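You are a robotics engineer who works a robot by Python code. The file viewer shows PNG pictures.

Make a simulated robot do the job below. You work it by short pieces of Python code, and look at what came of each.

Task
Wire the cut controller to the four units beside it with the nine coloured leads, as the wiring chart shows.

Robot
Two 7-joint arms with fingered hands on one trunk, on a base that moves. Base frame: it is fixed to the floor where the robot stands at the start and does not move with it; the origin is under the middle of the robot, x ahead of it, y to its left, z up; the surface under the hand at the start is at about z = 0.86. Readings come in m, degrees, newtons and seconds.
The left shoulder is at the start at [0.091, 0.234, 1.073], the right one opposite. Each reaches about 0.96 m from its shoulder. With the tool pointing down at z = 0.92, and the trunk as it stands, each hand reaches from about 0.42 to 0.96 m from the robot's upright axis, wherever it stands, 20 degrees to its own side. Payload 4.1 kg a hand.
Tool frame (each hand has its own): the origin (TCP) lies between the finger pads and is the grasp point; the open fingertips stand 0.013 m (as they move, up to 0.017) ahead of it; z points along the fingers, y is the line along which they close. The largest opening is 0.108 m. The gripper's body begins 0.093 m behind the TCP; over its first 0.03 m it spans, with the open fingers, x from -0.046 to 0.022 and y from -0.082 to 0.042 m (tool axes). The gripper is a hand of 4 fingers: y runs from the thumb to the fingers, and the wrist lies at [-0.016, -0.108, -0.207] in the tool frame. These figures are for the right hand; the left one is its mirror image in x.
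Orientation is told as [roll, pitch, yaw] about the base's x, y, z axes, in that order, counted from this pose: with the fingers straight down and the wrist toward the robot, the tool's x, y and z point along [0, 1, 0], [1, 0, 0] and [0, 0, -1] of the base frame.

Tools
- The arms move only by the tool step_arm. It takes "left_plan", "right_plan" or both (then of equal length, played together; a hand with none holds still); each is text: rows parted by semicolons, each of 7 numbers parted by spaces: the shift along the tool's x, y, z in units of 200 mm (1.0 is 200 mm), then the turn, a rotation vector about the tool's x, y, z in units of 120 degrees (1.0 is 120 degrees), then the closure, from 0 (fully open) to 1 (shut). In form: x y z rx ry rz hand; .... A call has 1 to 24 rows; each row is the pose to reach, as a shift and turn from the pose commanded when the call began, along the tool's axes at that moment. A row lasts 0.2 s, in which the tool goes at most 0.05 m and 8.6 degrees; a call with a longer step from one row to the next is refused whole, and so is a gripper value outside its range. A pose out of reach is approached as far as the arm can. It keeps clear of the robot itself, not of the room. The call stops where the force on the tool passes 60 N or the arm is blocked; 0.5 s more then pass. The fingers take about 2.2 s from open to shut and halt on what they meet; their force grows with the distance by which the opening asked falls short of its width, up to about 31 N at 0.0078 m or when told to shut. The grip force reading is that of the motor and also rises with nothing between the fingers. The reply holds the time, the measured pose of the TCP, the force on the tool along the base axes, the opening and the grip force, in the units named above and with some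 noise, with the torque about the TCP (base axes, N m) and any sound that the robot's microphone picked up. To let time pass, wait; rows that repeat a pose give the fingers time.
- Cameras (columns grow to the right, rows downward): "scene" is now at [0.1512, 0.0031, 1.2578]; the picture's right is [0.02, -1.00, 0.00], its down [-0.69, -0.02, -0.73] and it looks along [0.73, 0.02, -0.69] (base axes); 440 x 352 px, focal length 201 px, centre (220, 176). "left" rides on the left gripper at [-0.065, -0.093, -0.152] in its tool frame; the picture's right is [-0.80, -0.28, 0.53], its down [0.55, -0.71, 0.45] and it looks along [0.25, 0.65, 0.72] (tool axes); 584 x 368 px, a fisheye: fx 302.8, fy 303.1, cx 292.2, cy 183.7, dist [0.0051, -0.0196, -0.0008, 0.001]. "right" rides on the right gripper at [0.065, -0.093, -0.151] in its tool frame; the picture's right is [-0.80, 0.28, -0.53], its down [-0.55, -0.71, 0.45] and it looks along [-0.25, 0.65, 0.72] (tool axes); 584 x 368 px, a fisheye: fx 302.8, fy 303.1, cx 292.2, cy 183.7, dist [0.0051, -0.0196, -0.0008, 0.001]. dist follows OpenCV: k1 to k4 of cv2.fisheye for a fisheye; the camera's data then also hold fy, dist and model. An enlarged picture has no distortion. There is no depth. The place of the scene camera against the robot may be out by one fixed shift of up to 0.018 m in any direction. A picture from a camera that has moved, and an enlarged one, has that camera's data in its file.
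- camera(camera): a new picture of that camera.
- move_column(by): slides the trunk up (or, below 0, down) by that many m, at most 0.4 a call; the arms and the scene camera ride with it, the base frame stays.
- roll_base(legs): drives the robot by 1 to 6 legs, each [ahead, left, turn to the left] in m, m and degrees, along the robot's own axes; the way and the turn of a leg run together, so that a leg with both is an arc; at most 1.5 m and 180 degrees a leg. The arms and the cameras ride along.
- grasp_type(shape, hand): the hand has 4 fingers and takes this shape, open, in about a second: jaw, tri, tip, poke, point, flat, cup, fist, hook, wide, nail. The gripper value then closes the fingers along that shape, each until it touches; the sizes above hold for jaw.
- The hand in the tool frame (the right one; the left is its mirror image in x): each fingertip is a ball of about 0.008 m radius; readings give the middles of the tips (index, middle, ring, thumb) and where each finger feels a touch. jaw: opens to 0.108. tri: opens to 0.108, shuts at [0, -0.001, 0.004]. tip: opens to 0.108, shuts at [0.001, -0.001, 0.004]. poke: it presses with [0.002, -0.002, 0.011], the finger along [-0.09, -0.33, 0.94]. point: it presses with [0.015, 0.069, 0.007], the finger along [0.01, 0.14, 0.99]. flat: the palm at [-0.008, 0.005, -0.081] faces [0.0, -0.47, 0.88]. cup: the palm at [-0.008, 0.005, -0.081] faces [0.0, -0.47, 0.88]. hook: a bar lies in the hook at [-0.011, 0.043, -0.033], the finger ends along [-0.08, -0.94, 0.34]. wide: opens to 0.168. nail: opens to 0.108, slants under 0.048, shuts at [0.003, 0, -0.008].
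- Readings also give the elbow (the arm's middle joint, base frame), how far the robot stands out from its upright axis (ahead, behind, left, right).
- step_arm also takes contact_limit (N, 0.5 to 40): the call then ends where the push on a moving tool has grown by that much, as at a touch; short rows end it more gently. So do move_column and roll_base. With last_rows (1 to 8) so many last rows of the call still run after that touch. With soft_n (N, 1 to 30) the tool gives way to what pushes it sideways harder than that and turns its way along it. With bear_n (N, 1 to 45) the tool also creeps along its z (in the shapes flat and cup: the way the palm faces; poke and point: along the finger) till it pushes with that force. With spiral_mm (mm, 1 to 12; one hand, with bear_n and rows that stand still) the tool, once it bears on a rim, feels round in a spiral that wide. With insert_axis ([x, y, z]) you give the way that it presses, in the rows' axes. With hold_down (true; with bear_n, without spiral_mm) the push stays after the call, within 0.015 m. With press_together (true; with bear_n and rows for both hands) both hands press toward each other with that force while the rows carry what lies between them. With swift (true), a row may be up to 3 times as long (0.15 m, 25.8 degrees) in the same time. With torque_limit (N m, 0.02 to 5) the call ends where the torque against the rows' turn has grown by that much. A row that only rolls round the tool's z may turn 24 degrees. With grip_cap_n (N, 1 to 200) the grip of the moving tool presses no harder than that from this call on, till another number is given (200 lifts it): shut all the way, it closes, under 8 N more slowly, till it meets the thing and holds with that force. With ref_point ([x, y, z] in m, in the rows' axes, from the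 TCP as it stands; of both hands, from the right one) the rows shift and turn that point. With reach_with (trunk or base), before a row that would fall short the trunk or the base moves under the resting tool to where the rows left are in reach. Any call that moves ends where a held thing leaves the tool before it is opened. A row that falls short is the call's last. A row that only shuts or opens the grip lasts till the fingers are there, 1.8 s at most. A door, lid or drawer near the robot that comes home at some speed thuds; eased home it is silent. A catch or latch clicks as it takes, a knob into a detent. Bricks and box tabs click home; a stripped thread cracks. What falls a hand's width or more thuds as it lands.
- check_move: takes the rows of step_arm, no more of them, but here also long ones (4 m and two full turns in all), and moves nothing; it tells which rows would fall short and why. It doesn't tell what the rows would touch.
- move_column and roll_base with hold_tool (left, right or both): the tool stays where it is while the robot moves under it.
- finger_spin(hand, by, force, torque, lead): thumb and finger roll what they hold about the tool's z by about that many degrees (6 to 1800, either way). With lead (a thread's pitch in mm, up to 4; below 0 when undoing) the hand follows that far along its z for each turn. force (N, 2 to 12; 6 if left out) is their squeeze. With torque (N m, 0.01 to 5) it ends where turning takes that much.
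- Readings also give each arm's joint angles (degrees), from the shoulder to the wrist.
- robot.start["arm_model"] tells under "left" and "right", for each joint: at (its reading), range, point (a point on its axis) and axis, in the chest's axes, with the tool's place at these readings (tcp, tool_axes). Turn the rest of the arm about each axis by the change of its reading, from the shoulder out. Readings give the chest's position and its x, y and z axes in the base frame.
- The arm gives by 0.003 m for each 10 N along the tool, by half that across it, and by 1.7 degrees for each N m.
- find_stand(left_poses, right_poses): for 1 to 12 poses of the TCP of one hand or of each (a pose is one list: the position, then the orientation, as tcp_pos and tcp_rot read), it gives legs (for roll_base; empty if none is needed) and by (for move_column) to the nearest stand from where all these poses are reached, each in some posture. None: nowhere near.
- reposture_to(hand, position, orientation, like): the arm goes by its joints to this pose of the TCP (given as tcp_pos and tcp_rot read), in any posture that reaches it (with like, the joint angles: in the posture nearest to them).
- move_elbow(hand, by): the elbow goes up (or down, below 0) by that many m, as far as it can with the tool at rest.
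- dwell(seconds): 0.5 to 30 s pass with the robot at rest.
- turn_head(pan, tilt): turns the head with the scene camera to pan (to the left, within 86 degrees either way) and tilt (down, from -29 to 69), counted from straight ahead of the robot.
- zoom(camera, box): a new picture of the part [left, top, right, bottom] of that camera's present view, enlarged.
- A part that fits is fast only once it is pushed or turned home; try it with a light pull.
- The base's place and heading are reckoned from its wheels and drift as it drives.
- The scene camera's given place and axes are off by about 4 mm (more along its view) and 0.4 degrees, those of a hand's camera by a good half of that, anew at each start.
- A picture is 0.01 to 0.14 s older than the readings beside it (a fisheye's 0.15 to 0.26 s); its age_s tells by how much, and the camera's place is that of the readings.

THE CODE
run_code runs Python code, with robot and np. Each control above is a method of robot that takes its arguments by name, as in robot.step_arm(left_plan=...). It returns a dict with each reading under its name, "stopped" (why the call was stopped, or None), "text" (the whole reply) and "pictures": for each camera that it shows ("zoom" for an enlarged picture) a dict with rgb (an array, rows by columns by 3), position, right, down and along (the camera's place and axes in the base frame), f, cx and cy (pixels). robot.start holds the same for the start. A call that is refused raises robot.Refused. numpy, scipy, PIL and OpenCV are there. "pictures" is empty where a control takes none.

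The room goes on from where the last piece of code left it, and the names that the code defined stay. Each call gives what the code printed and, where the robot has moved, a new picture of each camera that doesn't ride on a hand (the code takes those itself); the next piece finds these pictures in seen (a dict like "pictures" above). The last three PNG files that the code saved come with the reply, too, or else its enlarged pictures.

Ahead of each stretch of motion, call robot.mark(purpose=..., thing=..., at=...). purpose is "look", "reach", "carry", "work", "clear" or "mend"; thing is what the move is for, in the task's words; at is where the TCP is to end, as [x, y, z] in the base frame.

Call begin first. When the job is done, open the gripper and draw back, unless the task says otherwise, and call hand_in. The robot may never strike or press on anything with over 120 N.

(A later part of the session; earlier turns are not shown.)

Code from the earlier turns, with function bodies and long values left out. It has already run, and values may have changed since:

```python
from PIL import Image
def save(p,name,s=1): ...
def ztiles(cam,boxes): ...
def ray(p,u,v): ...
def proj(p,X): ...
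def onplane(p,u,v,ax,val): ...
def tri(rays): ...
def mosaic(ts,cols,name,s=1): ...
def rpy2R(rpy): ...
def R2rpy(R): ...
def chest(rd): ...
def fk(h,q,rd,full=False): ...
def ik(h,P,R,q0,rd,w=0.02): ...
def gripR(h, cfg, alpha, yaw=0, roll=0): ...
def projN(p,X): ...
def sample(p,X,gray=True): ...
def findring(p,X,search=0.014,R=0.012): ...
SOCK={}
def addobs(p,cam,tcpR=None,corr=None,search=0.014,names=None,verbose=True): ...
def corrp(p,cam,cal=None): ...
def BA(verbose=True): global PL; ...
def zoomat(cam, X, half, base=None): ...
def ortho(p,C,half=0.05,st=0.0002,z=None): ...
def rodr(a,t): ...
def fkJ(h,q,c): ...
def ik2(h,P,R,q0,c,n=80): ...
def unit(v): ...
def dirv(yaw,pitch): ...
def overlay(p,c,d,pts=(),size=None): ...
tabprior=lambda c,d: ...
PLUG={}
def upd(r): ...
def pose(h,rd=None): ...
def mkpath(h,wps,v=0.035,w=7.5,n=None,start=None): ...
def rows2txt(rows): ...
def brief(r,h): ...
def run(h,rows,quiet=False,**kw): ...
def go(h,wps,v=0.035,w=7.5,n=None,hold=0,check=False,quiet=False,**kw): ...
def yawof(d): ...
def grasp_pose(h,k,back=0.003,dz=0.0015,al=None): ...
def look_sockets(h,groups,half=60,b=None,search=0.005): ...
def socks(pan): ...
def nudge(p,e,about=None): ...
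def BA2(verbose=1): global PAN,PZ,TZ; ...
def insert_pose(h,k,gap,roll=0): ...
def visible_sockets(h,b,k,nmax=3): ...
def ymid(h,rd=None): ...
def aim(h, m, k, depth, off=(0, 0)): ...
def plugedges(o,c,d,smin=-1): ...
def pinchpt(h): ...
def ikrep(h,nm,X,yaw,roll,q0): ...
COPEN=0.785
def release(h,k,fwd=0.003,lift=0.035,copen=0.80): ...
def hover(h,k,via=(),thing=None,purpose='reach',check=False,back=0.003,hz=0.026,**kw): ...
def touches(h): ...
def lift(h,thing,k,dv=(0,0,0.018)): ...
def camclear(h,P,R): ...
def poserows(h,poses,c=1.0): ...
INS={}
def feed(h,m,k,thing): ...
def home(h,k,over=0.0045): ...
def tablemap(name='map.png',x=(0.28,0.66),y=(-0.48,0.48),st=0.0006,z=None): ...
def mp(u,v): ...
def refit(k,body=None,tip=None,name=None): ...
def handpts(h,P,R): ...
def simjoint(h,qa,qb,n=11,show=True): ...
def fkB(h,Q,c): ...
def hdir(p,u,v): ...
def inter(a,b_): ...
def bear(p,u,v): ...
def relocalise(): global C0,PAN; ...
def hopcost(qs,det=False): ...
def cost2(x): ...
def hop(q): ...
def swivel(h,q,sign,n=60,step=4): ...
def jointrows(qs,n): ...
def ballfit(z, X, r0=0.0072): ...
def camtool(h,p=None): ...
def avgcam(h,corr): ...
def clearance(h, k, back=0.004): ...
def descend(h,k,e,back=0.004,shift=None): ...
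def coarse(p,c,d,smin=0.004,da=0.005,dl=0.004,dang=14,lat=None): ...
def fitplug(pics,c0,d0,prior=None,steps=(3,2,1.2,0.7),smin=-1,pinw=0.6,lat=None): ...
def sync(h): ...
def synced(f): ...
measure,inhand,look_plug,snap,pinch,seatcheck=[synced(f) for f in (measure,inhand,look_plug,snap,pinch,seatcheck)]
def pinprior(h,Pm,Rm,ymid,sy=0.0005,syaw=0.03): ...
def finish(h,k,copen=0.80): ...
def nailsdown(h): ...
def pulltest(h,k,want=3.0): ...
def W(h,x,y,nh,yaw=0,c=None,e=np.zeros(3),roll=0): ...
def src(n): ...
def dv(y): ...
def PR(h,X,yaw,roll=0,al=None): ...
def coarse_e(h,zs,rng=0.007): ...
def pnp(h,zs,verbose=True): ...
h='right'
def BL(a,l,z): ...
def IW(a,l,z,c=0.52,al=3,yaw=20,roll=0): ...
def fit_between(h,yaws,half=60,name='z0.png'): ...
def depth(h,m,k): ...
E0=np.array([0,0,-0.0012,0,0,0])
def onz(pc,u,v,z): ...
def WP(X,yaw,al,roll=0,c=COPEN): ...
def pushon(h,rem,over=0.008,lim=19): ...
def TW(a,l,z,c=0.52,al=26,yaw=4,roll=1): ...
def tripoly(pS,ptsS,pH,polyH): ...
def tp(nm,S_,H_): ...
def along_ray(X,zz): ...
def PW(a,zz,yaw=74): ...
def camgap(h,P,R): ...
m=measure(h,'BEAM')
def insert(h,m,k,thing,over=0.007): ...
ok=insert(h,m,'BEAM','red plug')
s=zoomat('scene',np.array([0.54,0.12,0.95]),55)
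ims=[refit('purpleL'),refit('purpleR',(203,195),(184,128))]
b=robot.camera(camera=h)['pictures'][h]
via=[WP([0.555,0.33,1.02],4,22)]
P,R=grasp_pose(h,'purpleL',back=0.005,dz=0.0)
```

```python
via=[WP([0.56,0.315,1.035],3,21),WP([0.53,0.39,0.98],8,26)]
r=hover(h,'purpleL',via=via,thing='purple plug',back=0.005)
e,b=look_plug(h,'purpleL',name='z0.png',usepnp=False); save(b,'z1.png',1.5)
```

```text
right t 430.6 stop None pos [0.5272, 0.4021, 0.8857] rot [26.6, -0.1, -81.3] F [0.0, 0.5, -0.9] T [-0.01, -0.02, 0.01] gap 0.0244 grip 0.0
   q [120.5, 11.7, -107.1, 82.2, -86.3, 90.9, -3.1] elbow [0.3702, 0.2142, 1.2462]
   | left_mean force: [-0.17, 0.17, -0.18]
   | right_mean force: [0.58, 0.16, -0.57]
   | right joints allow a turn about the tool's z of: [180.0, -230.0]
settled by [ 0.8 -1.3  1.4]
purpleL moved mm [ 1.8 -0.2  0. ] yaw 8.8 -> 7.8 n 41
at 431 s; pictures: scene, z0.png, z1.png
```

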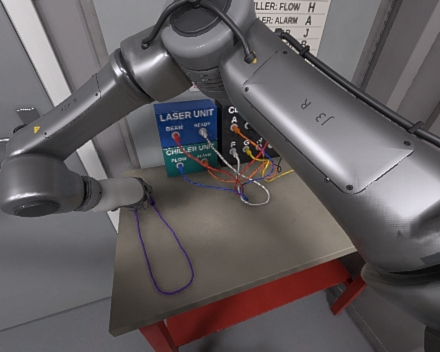

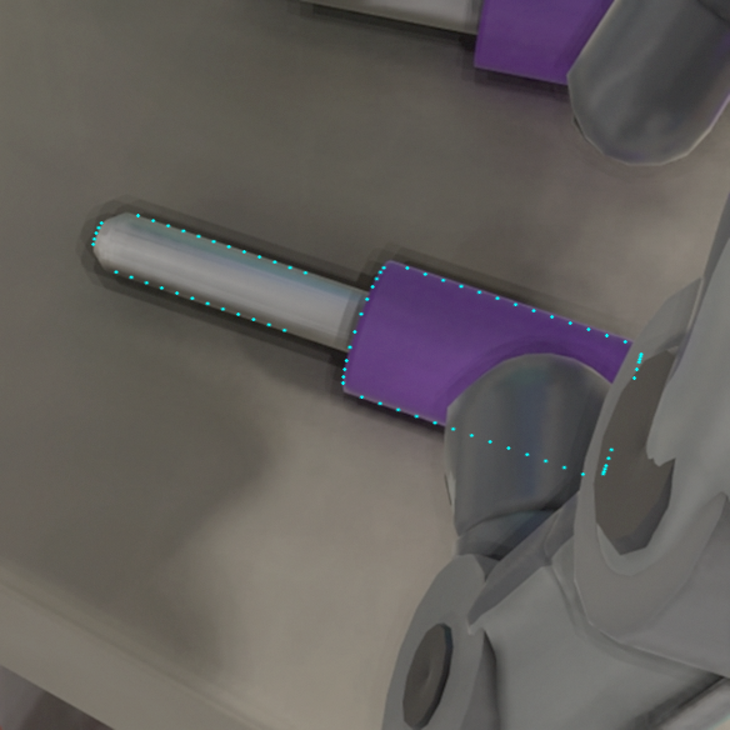

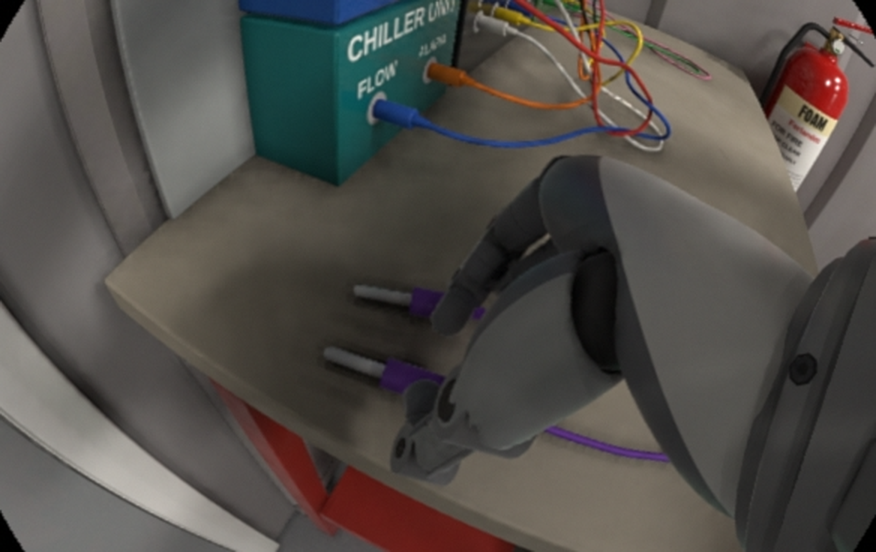

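```python
r=descend(h,'purpleL',E0,back=0.006,shift=0.005); print(nailsdown(h))
if nailsdown(h):
    r=pinch(h); lift(h,'purple plug','J',dv=(-0.004,-0.002,0.02))
else: snap(h,'z0.png')
```

```text
shift 5.0 mm
xy error [0.9 0.3 0. ]
right t 433.5 stop None pos [0.5306, 0.407, 0.8609] rot [26.9, 0.0, -82.1] F [-0.7, -0.4, 2.8] T [0.0, -0.04, -0.01] gap 0.0246 grip 0.0
   q [118.4, 9.3, -108.1, 80.0, -87.1, 90.2, -1.8] elbow [0.372, 0.2225, 1.2268]
   | left_mean force: [-0.11, 0.01, 0.02]
   | right_mean force: [-0.2, 0.1, 0.61]
   | right_touch: [[-0.0032, 0.0156, 0.0001], -, -, [-0.0055, -0.0144, -0.0011]]
   | right joints allow a turn about the tool's z of: [180.0, -230.0]
True
settled by [ 1.7 -1.3  0.9]
before pinch: centre ahead 5.2 mm, lateral 4.7, yaw diff -0.1, n 47
right t 435.2 stop None pos [0.5315, 0.407, 0.8597] rot [26.8, 0.0, -82.1] F [-0.5, -0.2, 1.1] T [-0.01, 0.03, 0.04] gap 0.0116 grip 4.0
   q [118.3, 9.3, -108.2, 79.7, -87.2, 90.2, -2.0] elbow [0.3729, 0.2239, 1.2272]
   | left_mean force: [-0.04, -0.01, -0.08]
   | right_mean force: [-0.26, -0.32, 2.01]
   | right_touch: [[0.0016, 0.0069, -0.0073], -, -, [0.0001, -0.0072, -0.0062]]
   | right joints allow a turn about the tool's z of: [180.0, -230.0]
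right t 436.9 stop None pos [0.5277, 0.4052, 0.8806] rot [26.9, 0.0, -82.1] F [-0.3, -0.4, -0.7] T [0.0, 0.0, 0.01] gap 0.0091 grip 11.8
   q [119.9, 10.7, -107.1, 81.0, -86.3, 91.2, -2.5] elbow [0.369, 0.2171, 1.2385]
   | right_touch: [[0.0022, 0.0067, -0.0082], -, -, [0.0014, -0.0072, -0.0073]]
   | right joints allow a turn about the tool's z of: [180.0, -230.0]
settled by [ 1.1 -1.3  1.6]
held: ahead of pinch 3.4, below 1.7 mm, alpha 27.2, yaw -3.3, n 40 tips [ 0.003   0.0117 -0.0071] [ 0.0022 -0.0126 -0.0085]
at 437 s; pictures: scene, z1.png, z0.png
```

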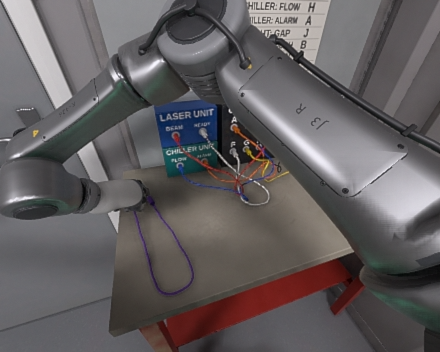

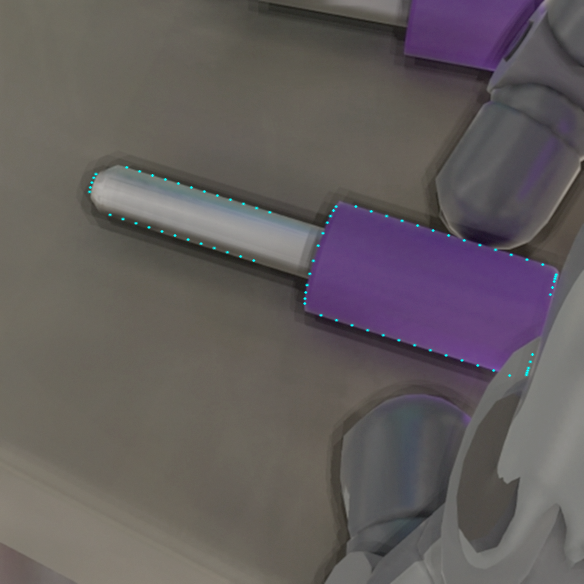

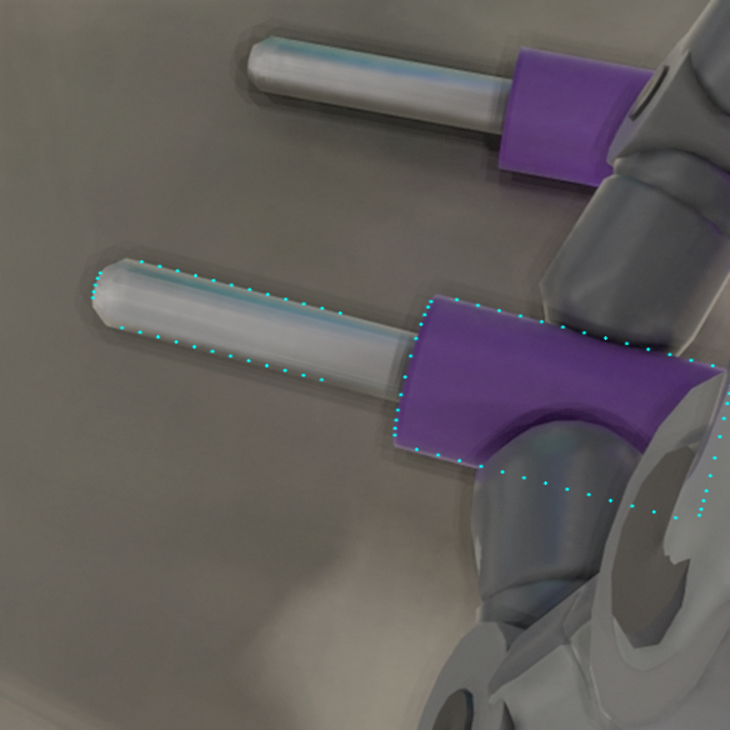

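```python
PLUG.pop('purpleL',None); sync(h)
P,R=insert_pose(h,'J',0.009,roll=20); print(P,R2rpy(R))
wp=[PR(h,[0.495,0.335,0.955],3,3),PR(h,[0.44,0.17,0.995],-5,8),PR(h,[0.435,-0.01,1.0],-8,14),PR(h,[0.50,-0.088,1.008],-5,19),(P+[-0.012,-0.026,0.078],R,1.0)]
rows=go(h,wp,v=0.03,check=True); assert len(rows)<=24
r=go(h,wp,v=0.03)
r=go(h,[(P+[-0.003,-0.014,0.025],R,1.0),(P,R,1.0)],v=0.018,hold=2)
m=measure(h,'J'); camclear(h,*aim(h,m,'J',0.03))
s=zoomat('scene',np.array([0.53,-0.03,0.93]),48); save(s,'z2.png',2.4)
```

```text
[ 0.583  -0.0642  0.915 ] [ 26.0222  19.9714 -93.563 ]
23 rows: every row is in reach
right fingertips at the last pose, as now bent (base frame): [[0.568, -0.104, 0.994], [0.533, -0.104, 1.04], [0.512, -0.099, 1.04], [0.568, -0.081, 1.002]]
right t 442.8 stop None pos [0.5702, -0.0897, 0.99] rot [26.3, 19.9, -93.7] F [-0.5, -0.3, -0.4] T [-0.01, 0.01, 0.0] gap 0.0088 grip 11.7
   q [119.0, 86.3, -114.9, 99.7, -93.0, 75.4, -40.5] elbow [0.1863, -0.2175, 1.2541]
   | right_touch: [[0.003, 0.0059, -0.0057], -, -, [0.0014, -0.0053, -0.0069]]
   | right joints allow a turn about the tool's z of: [230.0, -90.0]
right t 445.2 stop None pos [0.5833, -0.0632, 0.9159] rot [25.7, 20.0, -93.4] F [0.1, 0.2, 0.0] T [0.01, -0.01, -0.02] gap 0.0088 grip 11.9
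   q [111.9, 80.3, -116.3, 101.0, -96.7, 68.4, -32.2] elbow [0.2287, -0.2016, 1.2415]
   | left_mean force: [0.13, 0.17, 0.14]
   | right_mean force: [0.03, 0.16, -0.11]
   | right_touch: [[0.0028, 0.0056, -0.0067], -, -, [0.0024, -0.0066, -0.0071]]
   | right joints allow a turn about the tool's z of: [220.0, -200.0]
settled by [-0.7 -2.4  0.7]
coarse [-1.   2.5 -3. ]
pnp [('J', 72), ('K', 72), ('D', 72), ('E', 72)] [-1.73  2.68 -1.88  0.53 -1.74  4.4 ] res 0.4
tool (array([ 0.0047, -0.0005, -0.0029]), array([ 0.9147, -0.0646,  0.399 ])) n 36 | tip-socket mm [-10.49   1.47   0.71] yaw,pitch -0.48 3.4
camera housing: gap to panel -3.5 mm, lowest z 1.099, optical centre gap 10.1
at 445 s; pictures: scene, z0.png, z2.png
```

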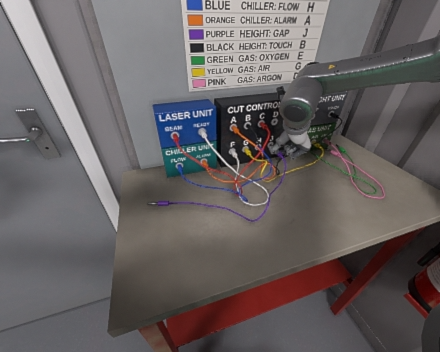

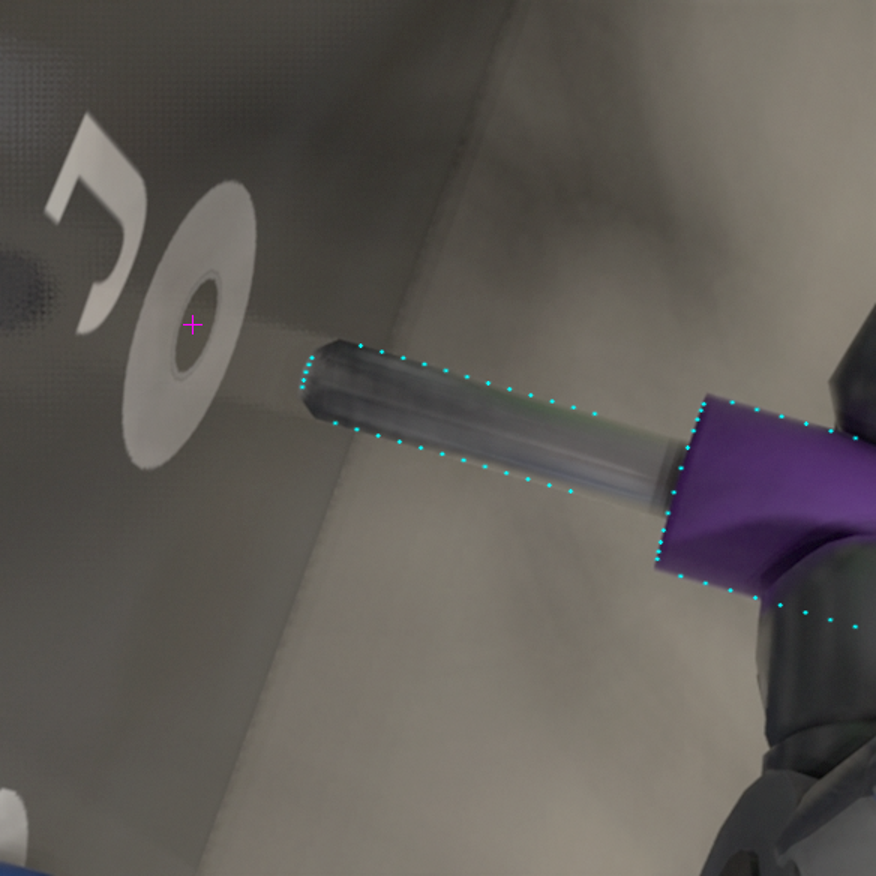

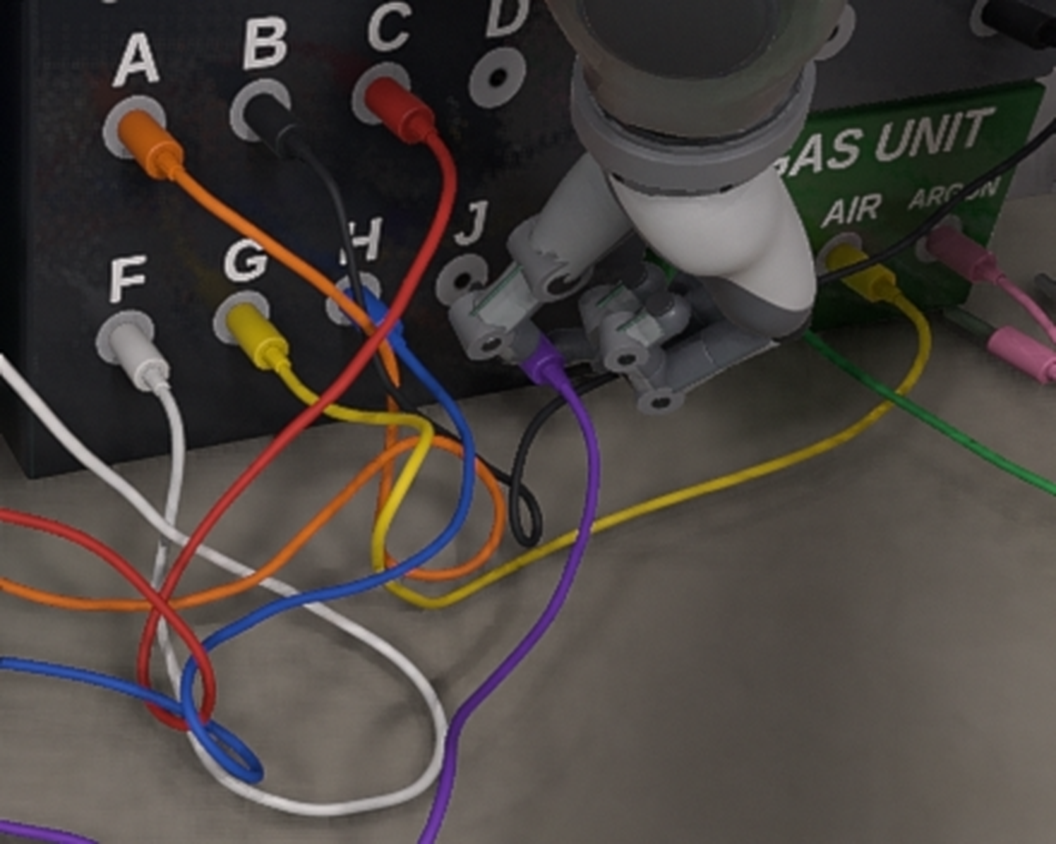

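```python
r=go(h,[aim(h,m,'J',-0.006)],v=0.005,w=3,hold=1)
m=measure(h,'J'); camclear(h,*aim(h,m,'J',0.03))
s=corrp(zoomat('scene',np.array([0.638,0.07,1.07]),25),'scene')
Image.fromarray(overlay(s,None,None,pts=[np.array([0.6383,y,zz]) for y in (0.11,0.07,0.03) for zz in (1.075,1.09)])).resize((880,704)).save('z2.png')
```

```text
right t 446.2 stop None pos [0.5862, -0.0659, 0.9169] rot [22.2, 20.0, -94.1] F [0.3, -0.4, 0.4] T [-0.02, 0.03, -0.01] gap 0.0088 grip 12.1
   q [113.2, 78.8, -118.2, 97.4, -92.2, 69.3, -37.2] elbow [0.2334, -0.1949, 1.2455]
   | right_touch: [[0.0024, 0.006, -0.0069], -, -, [0.0018, -0.0053, -0.0077]]
   | right joints allow a turn about the tool's z of: [230.0, -200.0]
settled by [ 0.4 -0.4  1.2]
coarse [-2.   0.5 -3. ]
pnp [('J', 72), ('K', 72), ('D', 72), ('J', 44), ('E', 72)] [-2.7   0.97 -1.36 -0.19 -0.52  2.22] res 0.3
tool (array([ 0.0048, -0.0005, -0.003 ]), array([ 0.9221, -0.0745,  0.3796])) n 38 | tip-socket mm [-6.98 -0.54  1.17] yaw,pitch 0.11 1.35
camera housing: gap to panel -8.5 mm, lowest z 1.098, optical centre gap 5.3
at 446 s; pictures: scene, z0.png, z2.png
```

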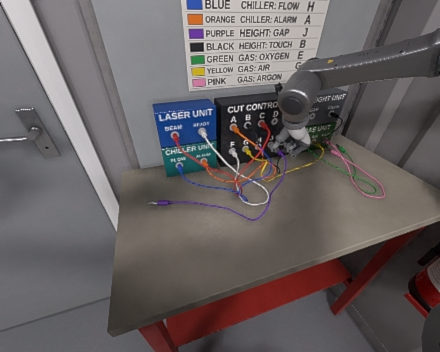

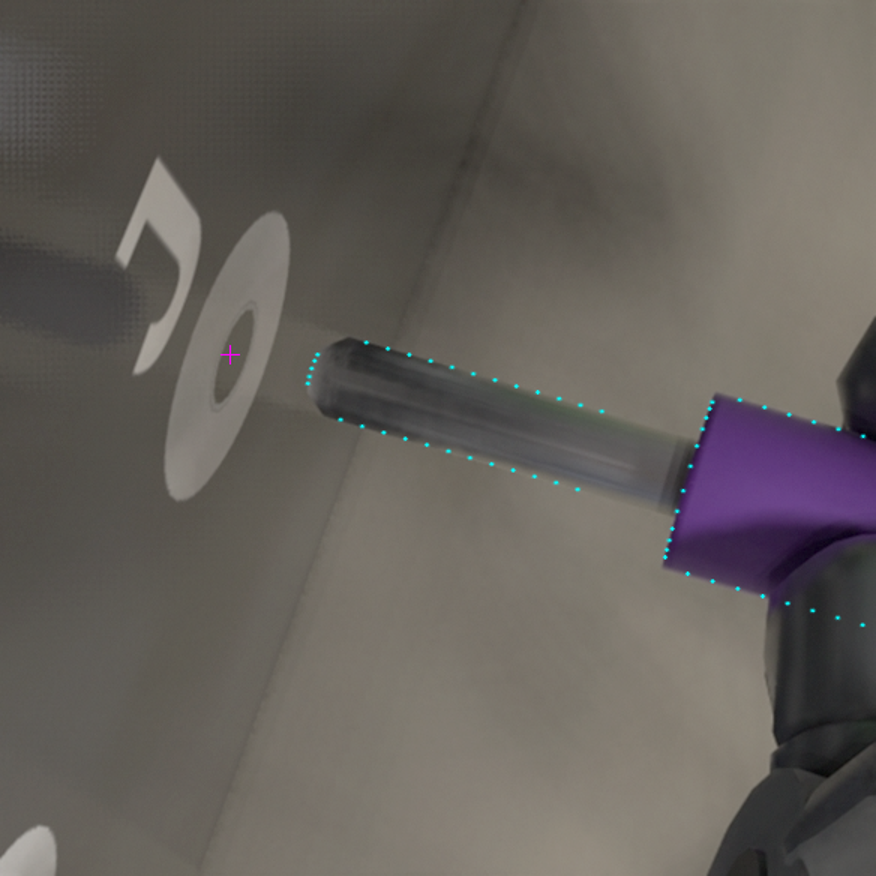

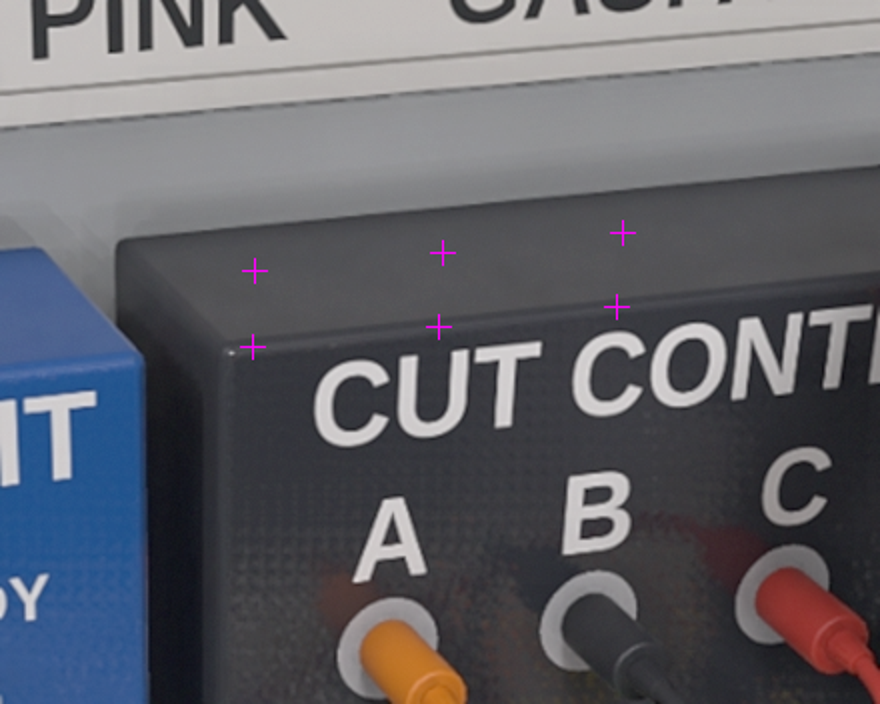

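```python
ok=insert(h,m,'J','purple plug'); print(ok); depth(h,m,'J')
s=zoomat('scene',SOCK['J']-[0.04,0,-0.02],30); save(s,'z2.png',2.2)
```

```text
right t 448.5 stop None pos [0.6034, -0.0643, 0.9169] rot [20.9, 19.7, -94.5] F [-3.8, 0.0, -0.4] T [0.01, -0.03, -0.01] gap 0.0088 grip 21.9
   q [111.7, 76.2, -117.4, 92.7, -90.3, 69.7, -40.1] elbow [0.2488, -0.1835, 1.2432]
   | right_touch: [[0.002, 0.0059, -0.0072], -, -, [0.0024, -0.0066, -0.0062]]
   | right joints allow a turn about the tool's z of: [230.0, -210.0]
depth by readings 9.9 mm
lean 0.0 cam gap 50.0
right t 451.2 stop None pos [0.625, -0.0661, 0.9167] rot [20.8, 19.7, -94.6] F [-18.2, 2.4, -1.9] T [-0.02, -0.13, 0.02] gap 0.0079 grip 26.0
   q [110.0, 73.4, -116.5, 87.6, -88.9, 69.3, -42.6] elbow [0.2667, -0.1743, 1.2408]
   | left_mean force: [-0.04, -0.25, -0.12]
   | right_mean force: [-17.85, 2.68, -2.55]
   | right_touch: [[0.0008, 0.0064, -0.0061], -, -, [0.0028, -0.0061, -0.0052]]
   | right joints allow a turn about the tool's z of: [360.0, -220.0]
   | heard: snap
settled by [ 1.  -0.7  0.5]
True
depth est [32.5 -1.1 -0.9]
at 451 s; pictures: scene, z0.png, z2.png
```

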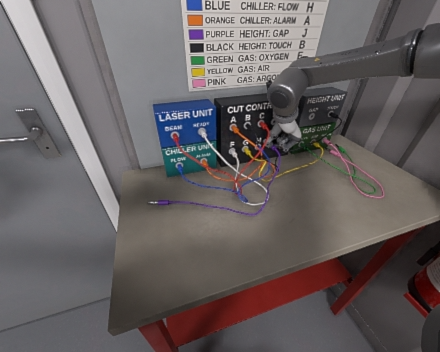

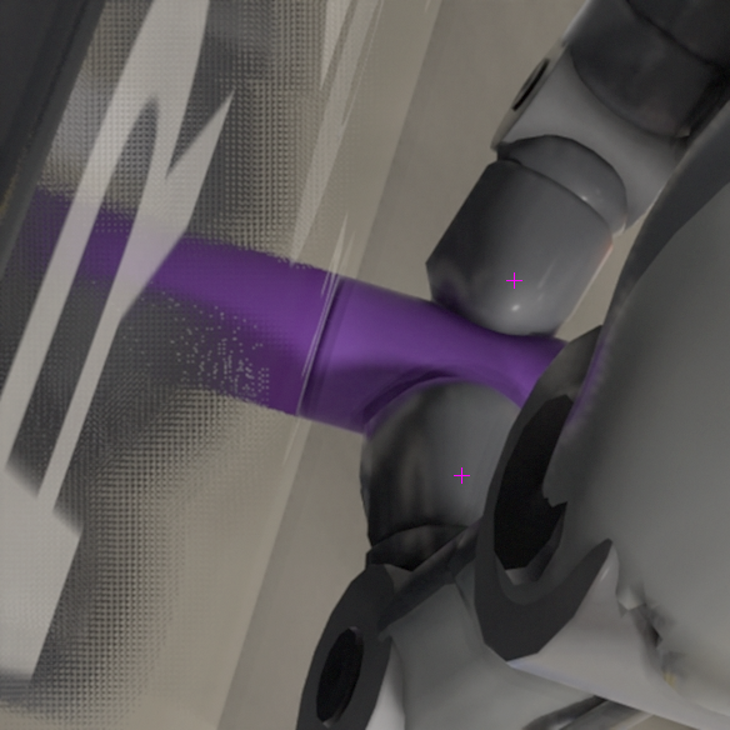

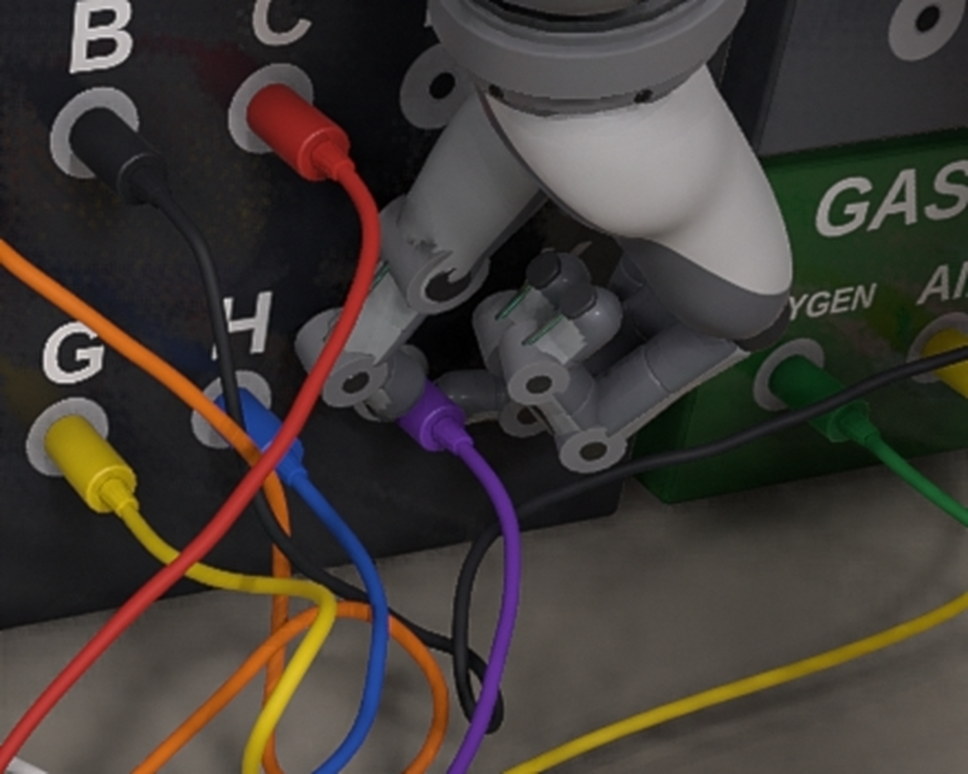

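```python
print(finish(h,'J',copen=0.82))
tablemap(x=(0.26,0.66))
s=zoomat('scene',SOCK['J']-[0.06,0,-0.02],36); save(s,'z2.png',2.2)
```

```text
right t 452.9 stop None pos [0.6236, -0.0649, 0.9164] rot [20.9, 19.7, -94.5] F [5.0, -0.6, 0.0] T [0.02, 0.01, 0.02] gap 0.0064 grip 25.8
   q [110.3, 74.2, -116.4, 88.9, -89.5, 69.4, -41.9] elbow [0.2642, -0.1764, 1.2362]
   | left_mean force: [-0.23, -0.1, 0.14]
   | right_mean force: [4.48, 0.01, 0.17]
   | right_touch: [[0.0014, 0.0062, -0.0056], -, -, [0.0024, -0.0055, -0.0053]]
   | right joints allow a turn about the tool's z of: [360.0, -210.0]
settled by [-0.5 -1.1  0.9]
pull 4.5 N
right t 455.8 stop None pos [0.5954, -0.0745, 0.948] rot [20.9, 19.7, -94.5] F [-0.1, 1.0, -0.3] T [0.02, 0.03, -0.02] gap 0.0206 grip 0.0
   q [113.9, 79.2, -115.7, 93.2, -89.6, 73.2, -42.9] elbow [0.2287, -0.1945, 1.2501]
   | right joints allow a turn about the tool's z of: [360.0, -90.0]
True
at 456 s; pictures: scene, z1.png, map.png, z2.png
```

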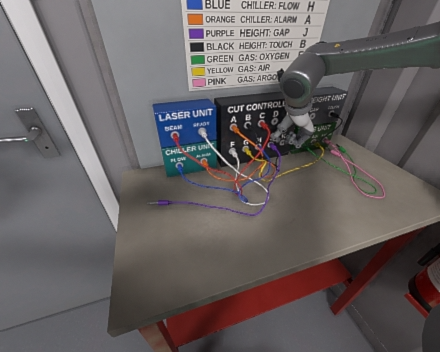

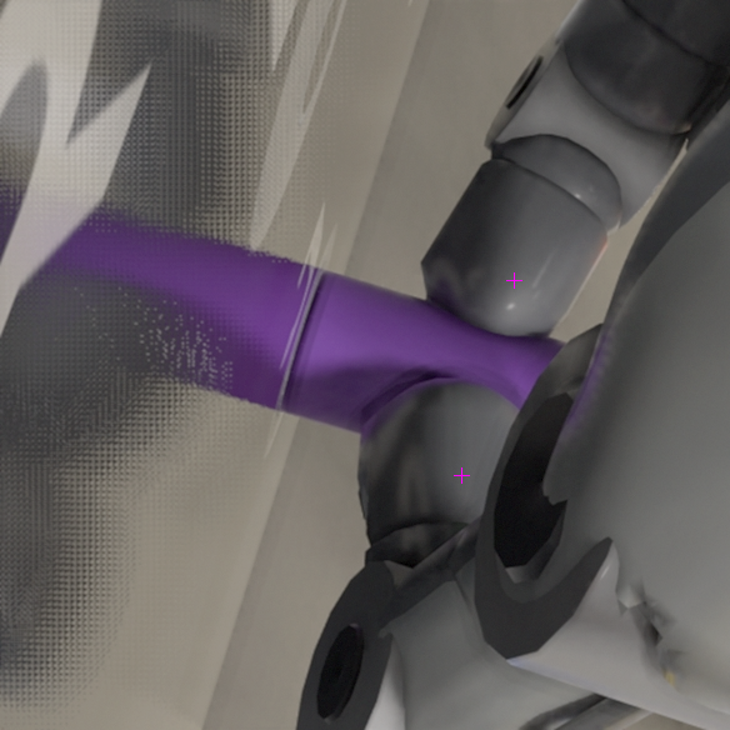

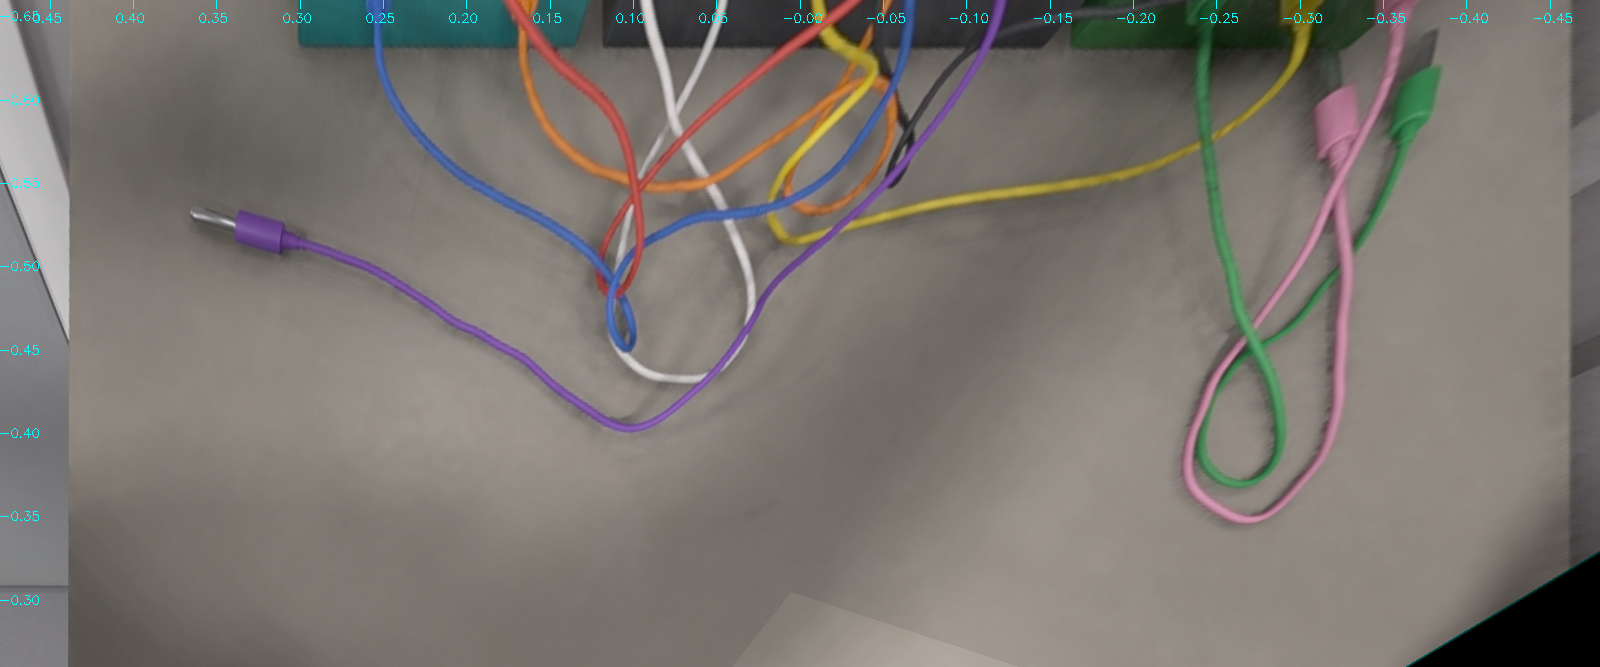

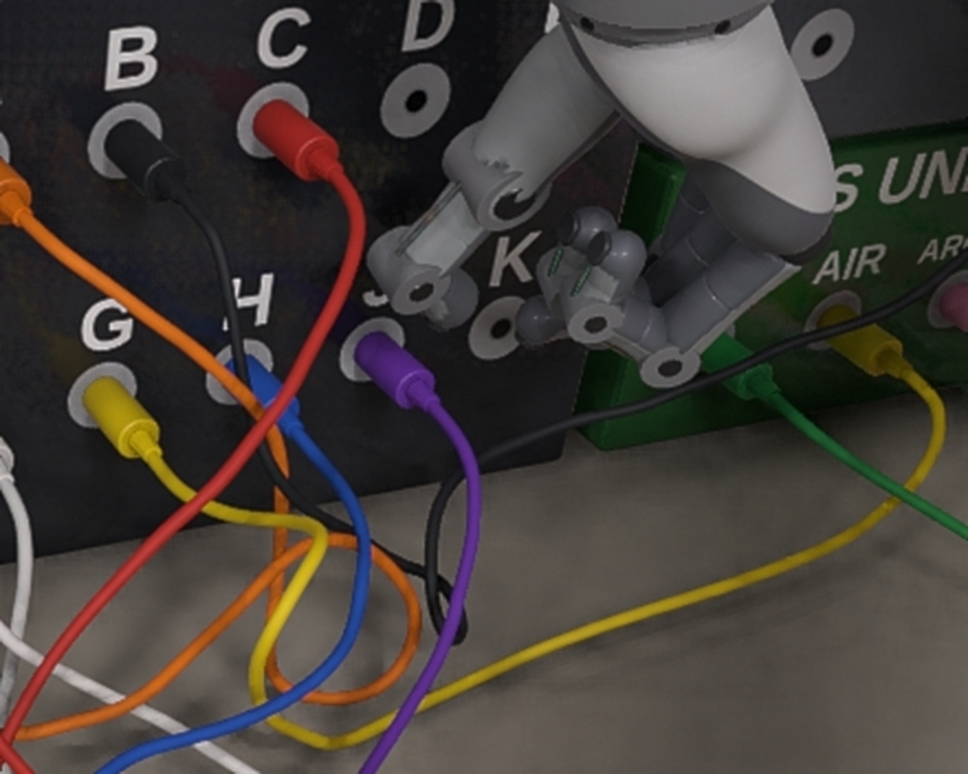

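```python
AL=20; sync(h)
ims=[refit('purpleR',(260,233),(192,212))]; mosaic(ims,1,'z2.png',1.5)
via=[WP([0.565,-0.088,1.012],-3,21,16),WP([0.47,0.03,1.04],18,20,8),WP([0.475,0.25,1.02],55,20,0)]
rows=hover(h,'purpleR',via=via,back=0.005,check=True); assert len(rows)<=24
r=hover(h,'purpleR',via=via,thing='purple plug',back=0.005)
e,b=look_plug(h,'purpleR',name='z0.png',usepnp=False); save(b,'z1.png',1.5)
```

```text
settled by [ 2.2 -2.4  2. ]
purpleR [0.5208 0.324  0.868 ] 74.2 63 shift [-19.9 -34.4  -0. ]
22 rows: every row is in reach
right fingertips at the last pose, as now bent (base frame): [[0.538, 0.317, 0.895], [0.51, 0.298, 0.931], [0.501, 0.28, 0.933], [0.503, 0.325, 0.895]]
right t 461.2 stop None pos [0.52, 0.322, 0.8865] rot [19.9, 0.2, -16.1] F [0.6, -0.5, 0.4] T [-0.01, -0.01, 0.0] gap 0.0232 grip 0.1
   q [114.4, 44.6, -104.1, 114.8, -116.7, 58.8, -50.6] elbow [0.367, -0.0079, 1.2668]
   | left_mean force: [0.0, 0.14, -0.1]
   | right_mean force: [0.14, 0.2, -0.07]
   | right joints allow a turn about the tool's z of: [360.0, -200.0]
settled by [ 1.6 -0.8  2.1]
purpleR moved mm [2.2 0.1 0.1] yaw 74.2 -> 73.5 n 41
at 461 s; pictures: scene, z2.png, z0.png, z1.png
```

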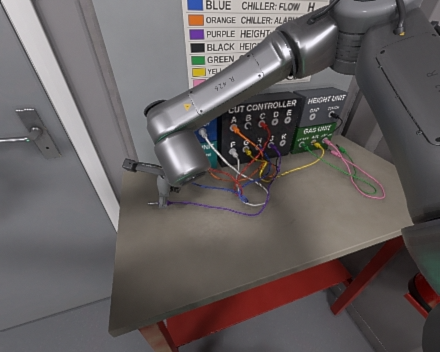

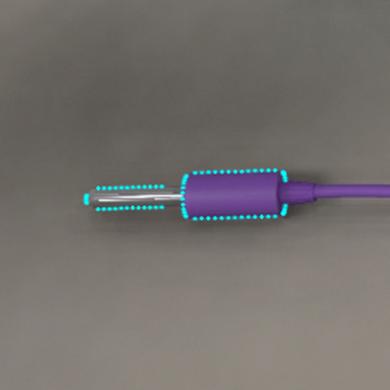

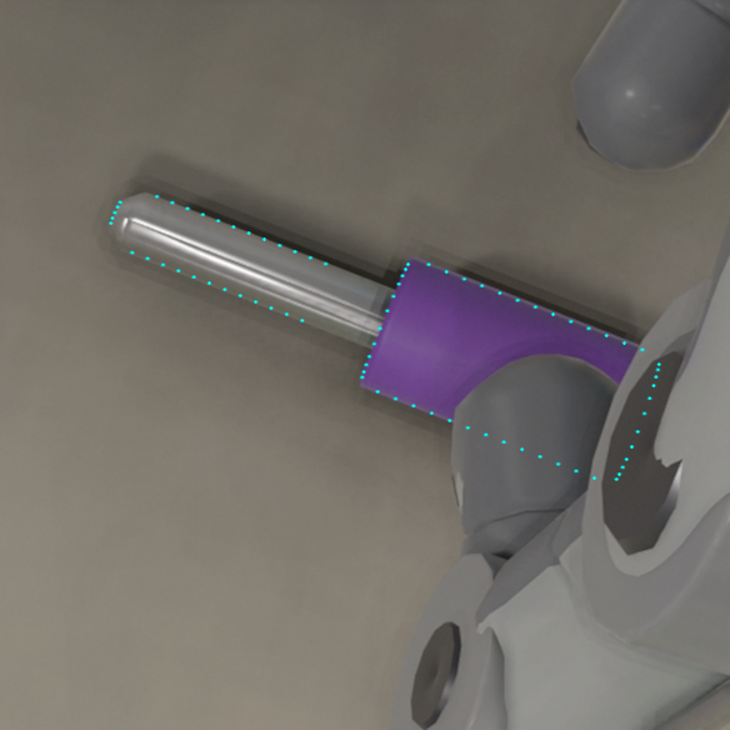

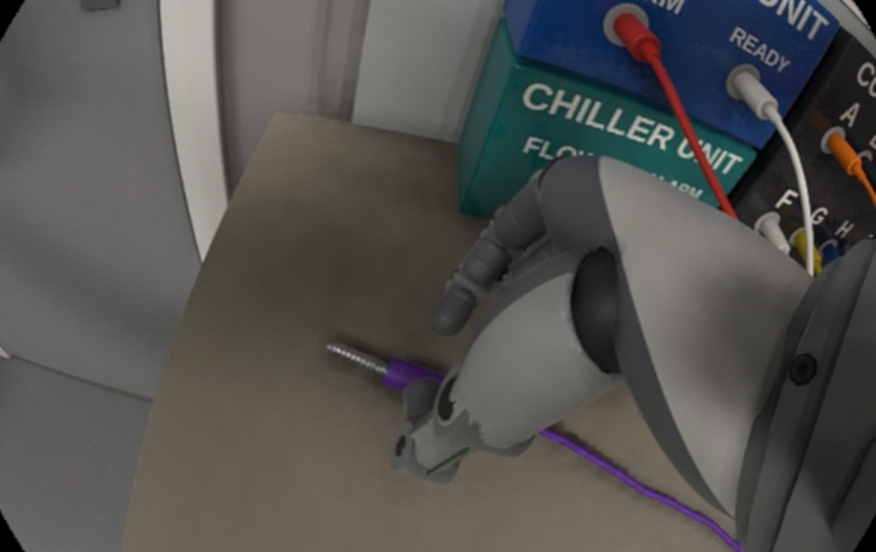

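```python
r=descend(h,'purpleR',E0,back=0.0055,shift=0.0); print(nailsdown(h))
if nailsdown(h):
    r=pinch(h); lift(h,'purple plug','GAP',dv=(-0.004,-0.002,0.02))
else: snap(h,'z0.png')
```

```text
shift 0.0 mm
xy error [ 1.3 -0.5  0. ]
right t 464.0 stop None pos [0.5226, 0.321, 0.8607] rot [19.8, 0.2, -16.5] F [0.5, -1.2, 4.2] T [-0.01, -0.02, 0.07] gap 0.0246 grip 0.0
   q [112.1, 42.6, -105.4, 114.5, -120.4, 58.8, -47.4] elbow [0.3744, 0.0028, 1.2508]
   | left_mean force: [0.04, -0.05, -0.04]
   | right_mean force: [-0.43, 0.06, 1.93]
   | right_touch: [[-0.0032, 0.0152, -0.001], -, -, [-0.005, -0.0144, -0.0011]]
   | right joints allow a turn about the tool's z of: [360.0, -200.0]
True
settled by [-0.2 -0.8  1.3]
before pinch: centre ahead 5.7 mm, lateral -1.5, yaw diff 0.3, n 43
right t 465.7 stop None pos [0.5229, 0.3214, 0.8614] rot [20.0, 0.1, -16.4] F [1.1, 0.8, 3.6] T [0.02, -0.06, 0.0] gap 0.0103 grip 4.6
   q [112.1, 42.3, -105.3, 114.3, -120.4, 59.0, -47.3] elbow [0.3759, 0.0037, 1.252]
   | left_mean force: [0.12, 0.03, 0.09]
   | right_mean force: [0.46, -0.23, 1.89]
   | right_touch: [[0.0014, 0.0066, -0.0048], -, -, [0.0008, -0.007, -0.009]]
   | right joints allow a turn about the tool's z of: [360.0, -200.0]
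right t 467.1 stop None pos [0.5183, 0.3192, 0.8803] rot [19.9, 0.2, -16.4] F [-0.3, 0.2, 0.7] T [-0.02, 0.03, 0.02] gap 0.0077 grip 12.3
   q [113.9, 44.0, -104.6, 115.1, -117.8, 59.2, -49.0] elbow [0.3672, -0.0043, 1.2609]
   | right_touch: [[0.0026, 0.0076, -0.0066], -, -, [0.0016, -0.0067, -0.0076]]
   | right joints allow a turn about the tool's z of: [360.0, -200.0]
settled by [-0.1  1.8  0.4]
held: ahead of pinch 2.6, below 2.9 mm, alpha 20.9, yaw 0.2, n 41 tips [ 0.0033  0.0124 -0.0079] [ 0.002  -0.012  -0.0091]
at 467 s; pictures: scene, z1.png, z0.png
```

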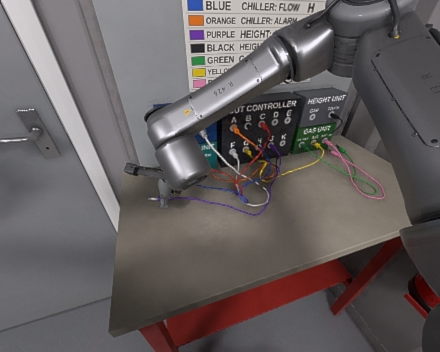

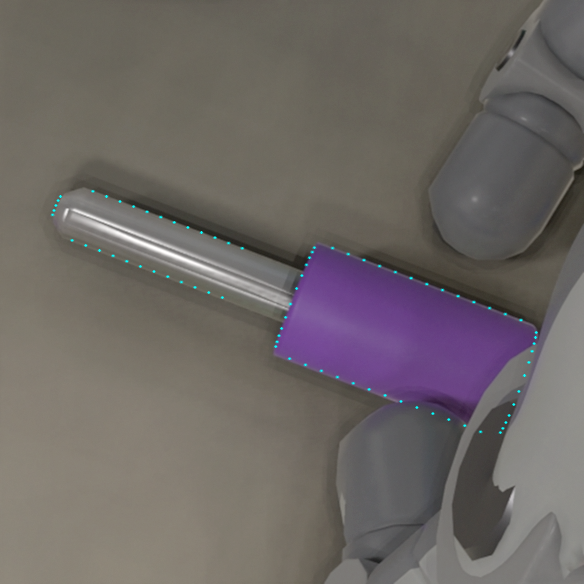

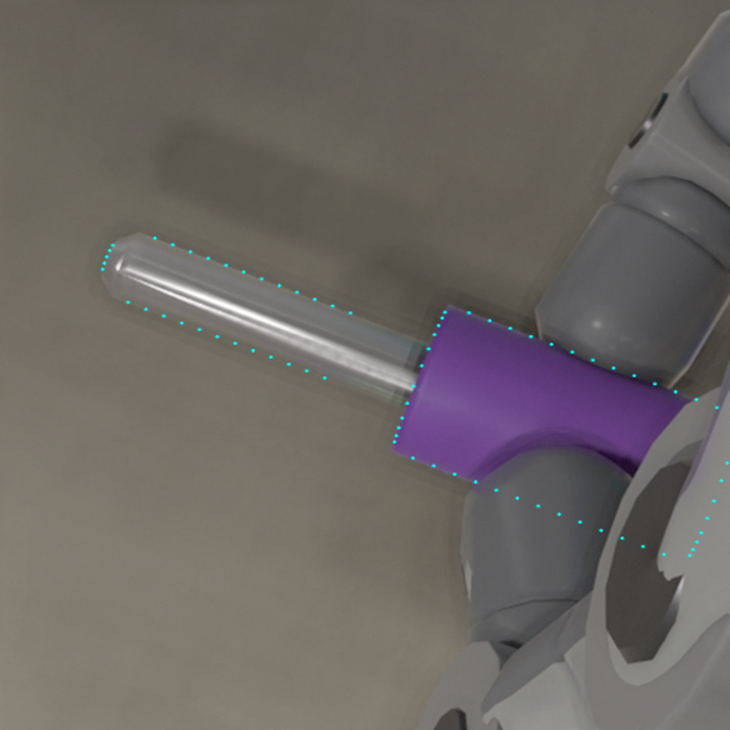

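```python
PLUG.pop('purpleR',None); sync(h)
P,R=insert_pose(h,'GAP',0.009,roll=0); print(P,R2rpy(R))
wp=[PR(h,[0.465,0.285,0.96],55),PR(h,[0.405,0.12,1.0],25),PR(h,[0.425,-0.08,1.005],6),PR(h,[0.52,-0.2,1.008],0),(P,R,1.0)]
rows=go(h,wp,v=0.036,hold=1,check=True)
if len(rows)>24:
    r=go(h,wp[:3],v=0.03); r=go(h,wp[3:],v=0.022,hold=2)
else: r=go(h,wp,v=0.036,hold=1)
m=measure(h,'GAP'); camclear(h,*aim(h,m,'GAP',0.03))
s=zoomat('scene',np.array([0.50,-0.12,0.93]),55); save(s,'z2.png',2.4)
```

```text
[ 0.5827 -0.2135  1.0001] [ 20.902   -0.0013 -89.8378]
23 rows: every row is in reach
right fingertips at the last pose, as now bent (base frame): [[0.583, -0.226, 1.007], [0.551, -0.212, 1.055], [0.531, -0.209, 1.055], [0.581, -0.202, 1.008]]
right t 472.9 stop None pos [0.5833, -0.2136, 1.0002] rot [21.2, -0.1, -90.1] F [0.3, 1.4, -0.6] T [0.0, -0.01, -0.01] gap 0.0084 grip 11.7
   q [119.0, 86.8, -118.3, 90.2, -106.0, 79.6, -59.5] elbow [0.1849, -0.2204, 1.2521]
   | right_touch: [[0.0027, 0.0068, -0.0072], -, -, [0.0007, -0.0071, -0.0074]]
   | right joints allow a turn about the tool's z of: [250.0, -80.0]
settled by [ 1.4 -1.4  0.9]
coarse [-3. -1. -3.]
pnp [('GAP', 68)] [-3.74  0.44 -0.79 -0.01  0.13  0.08] res 0.0
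tool (array([ 0.0043, -0.0006, -0.004 ]), array([ 0.9414, -0.0287,  0.3359])) n 47 | tip-socket mm [-10.28   0.29   0.69] yaw,pitch 1.56 1.55
camera housing: gap to panel -13.8 mm, lowest z 1.156, optical centre gap 0.6
at 473 s; pictures: scene, z0.png, z2.png
```

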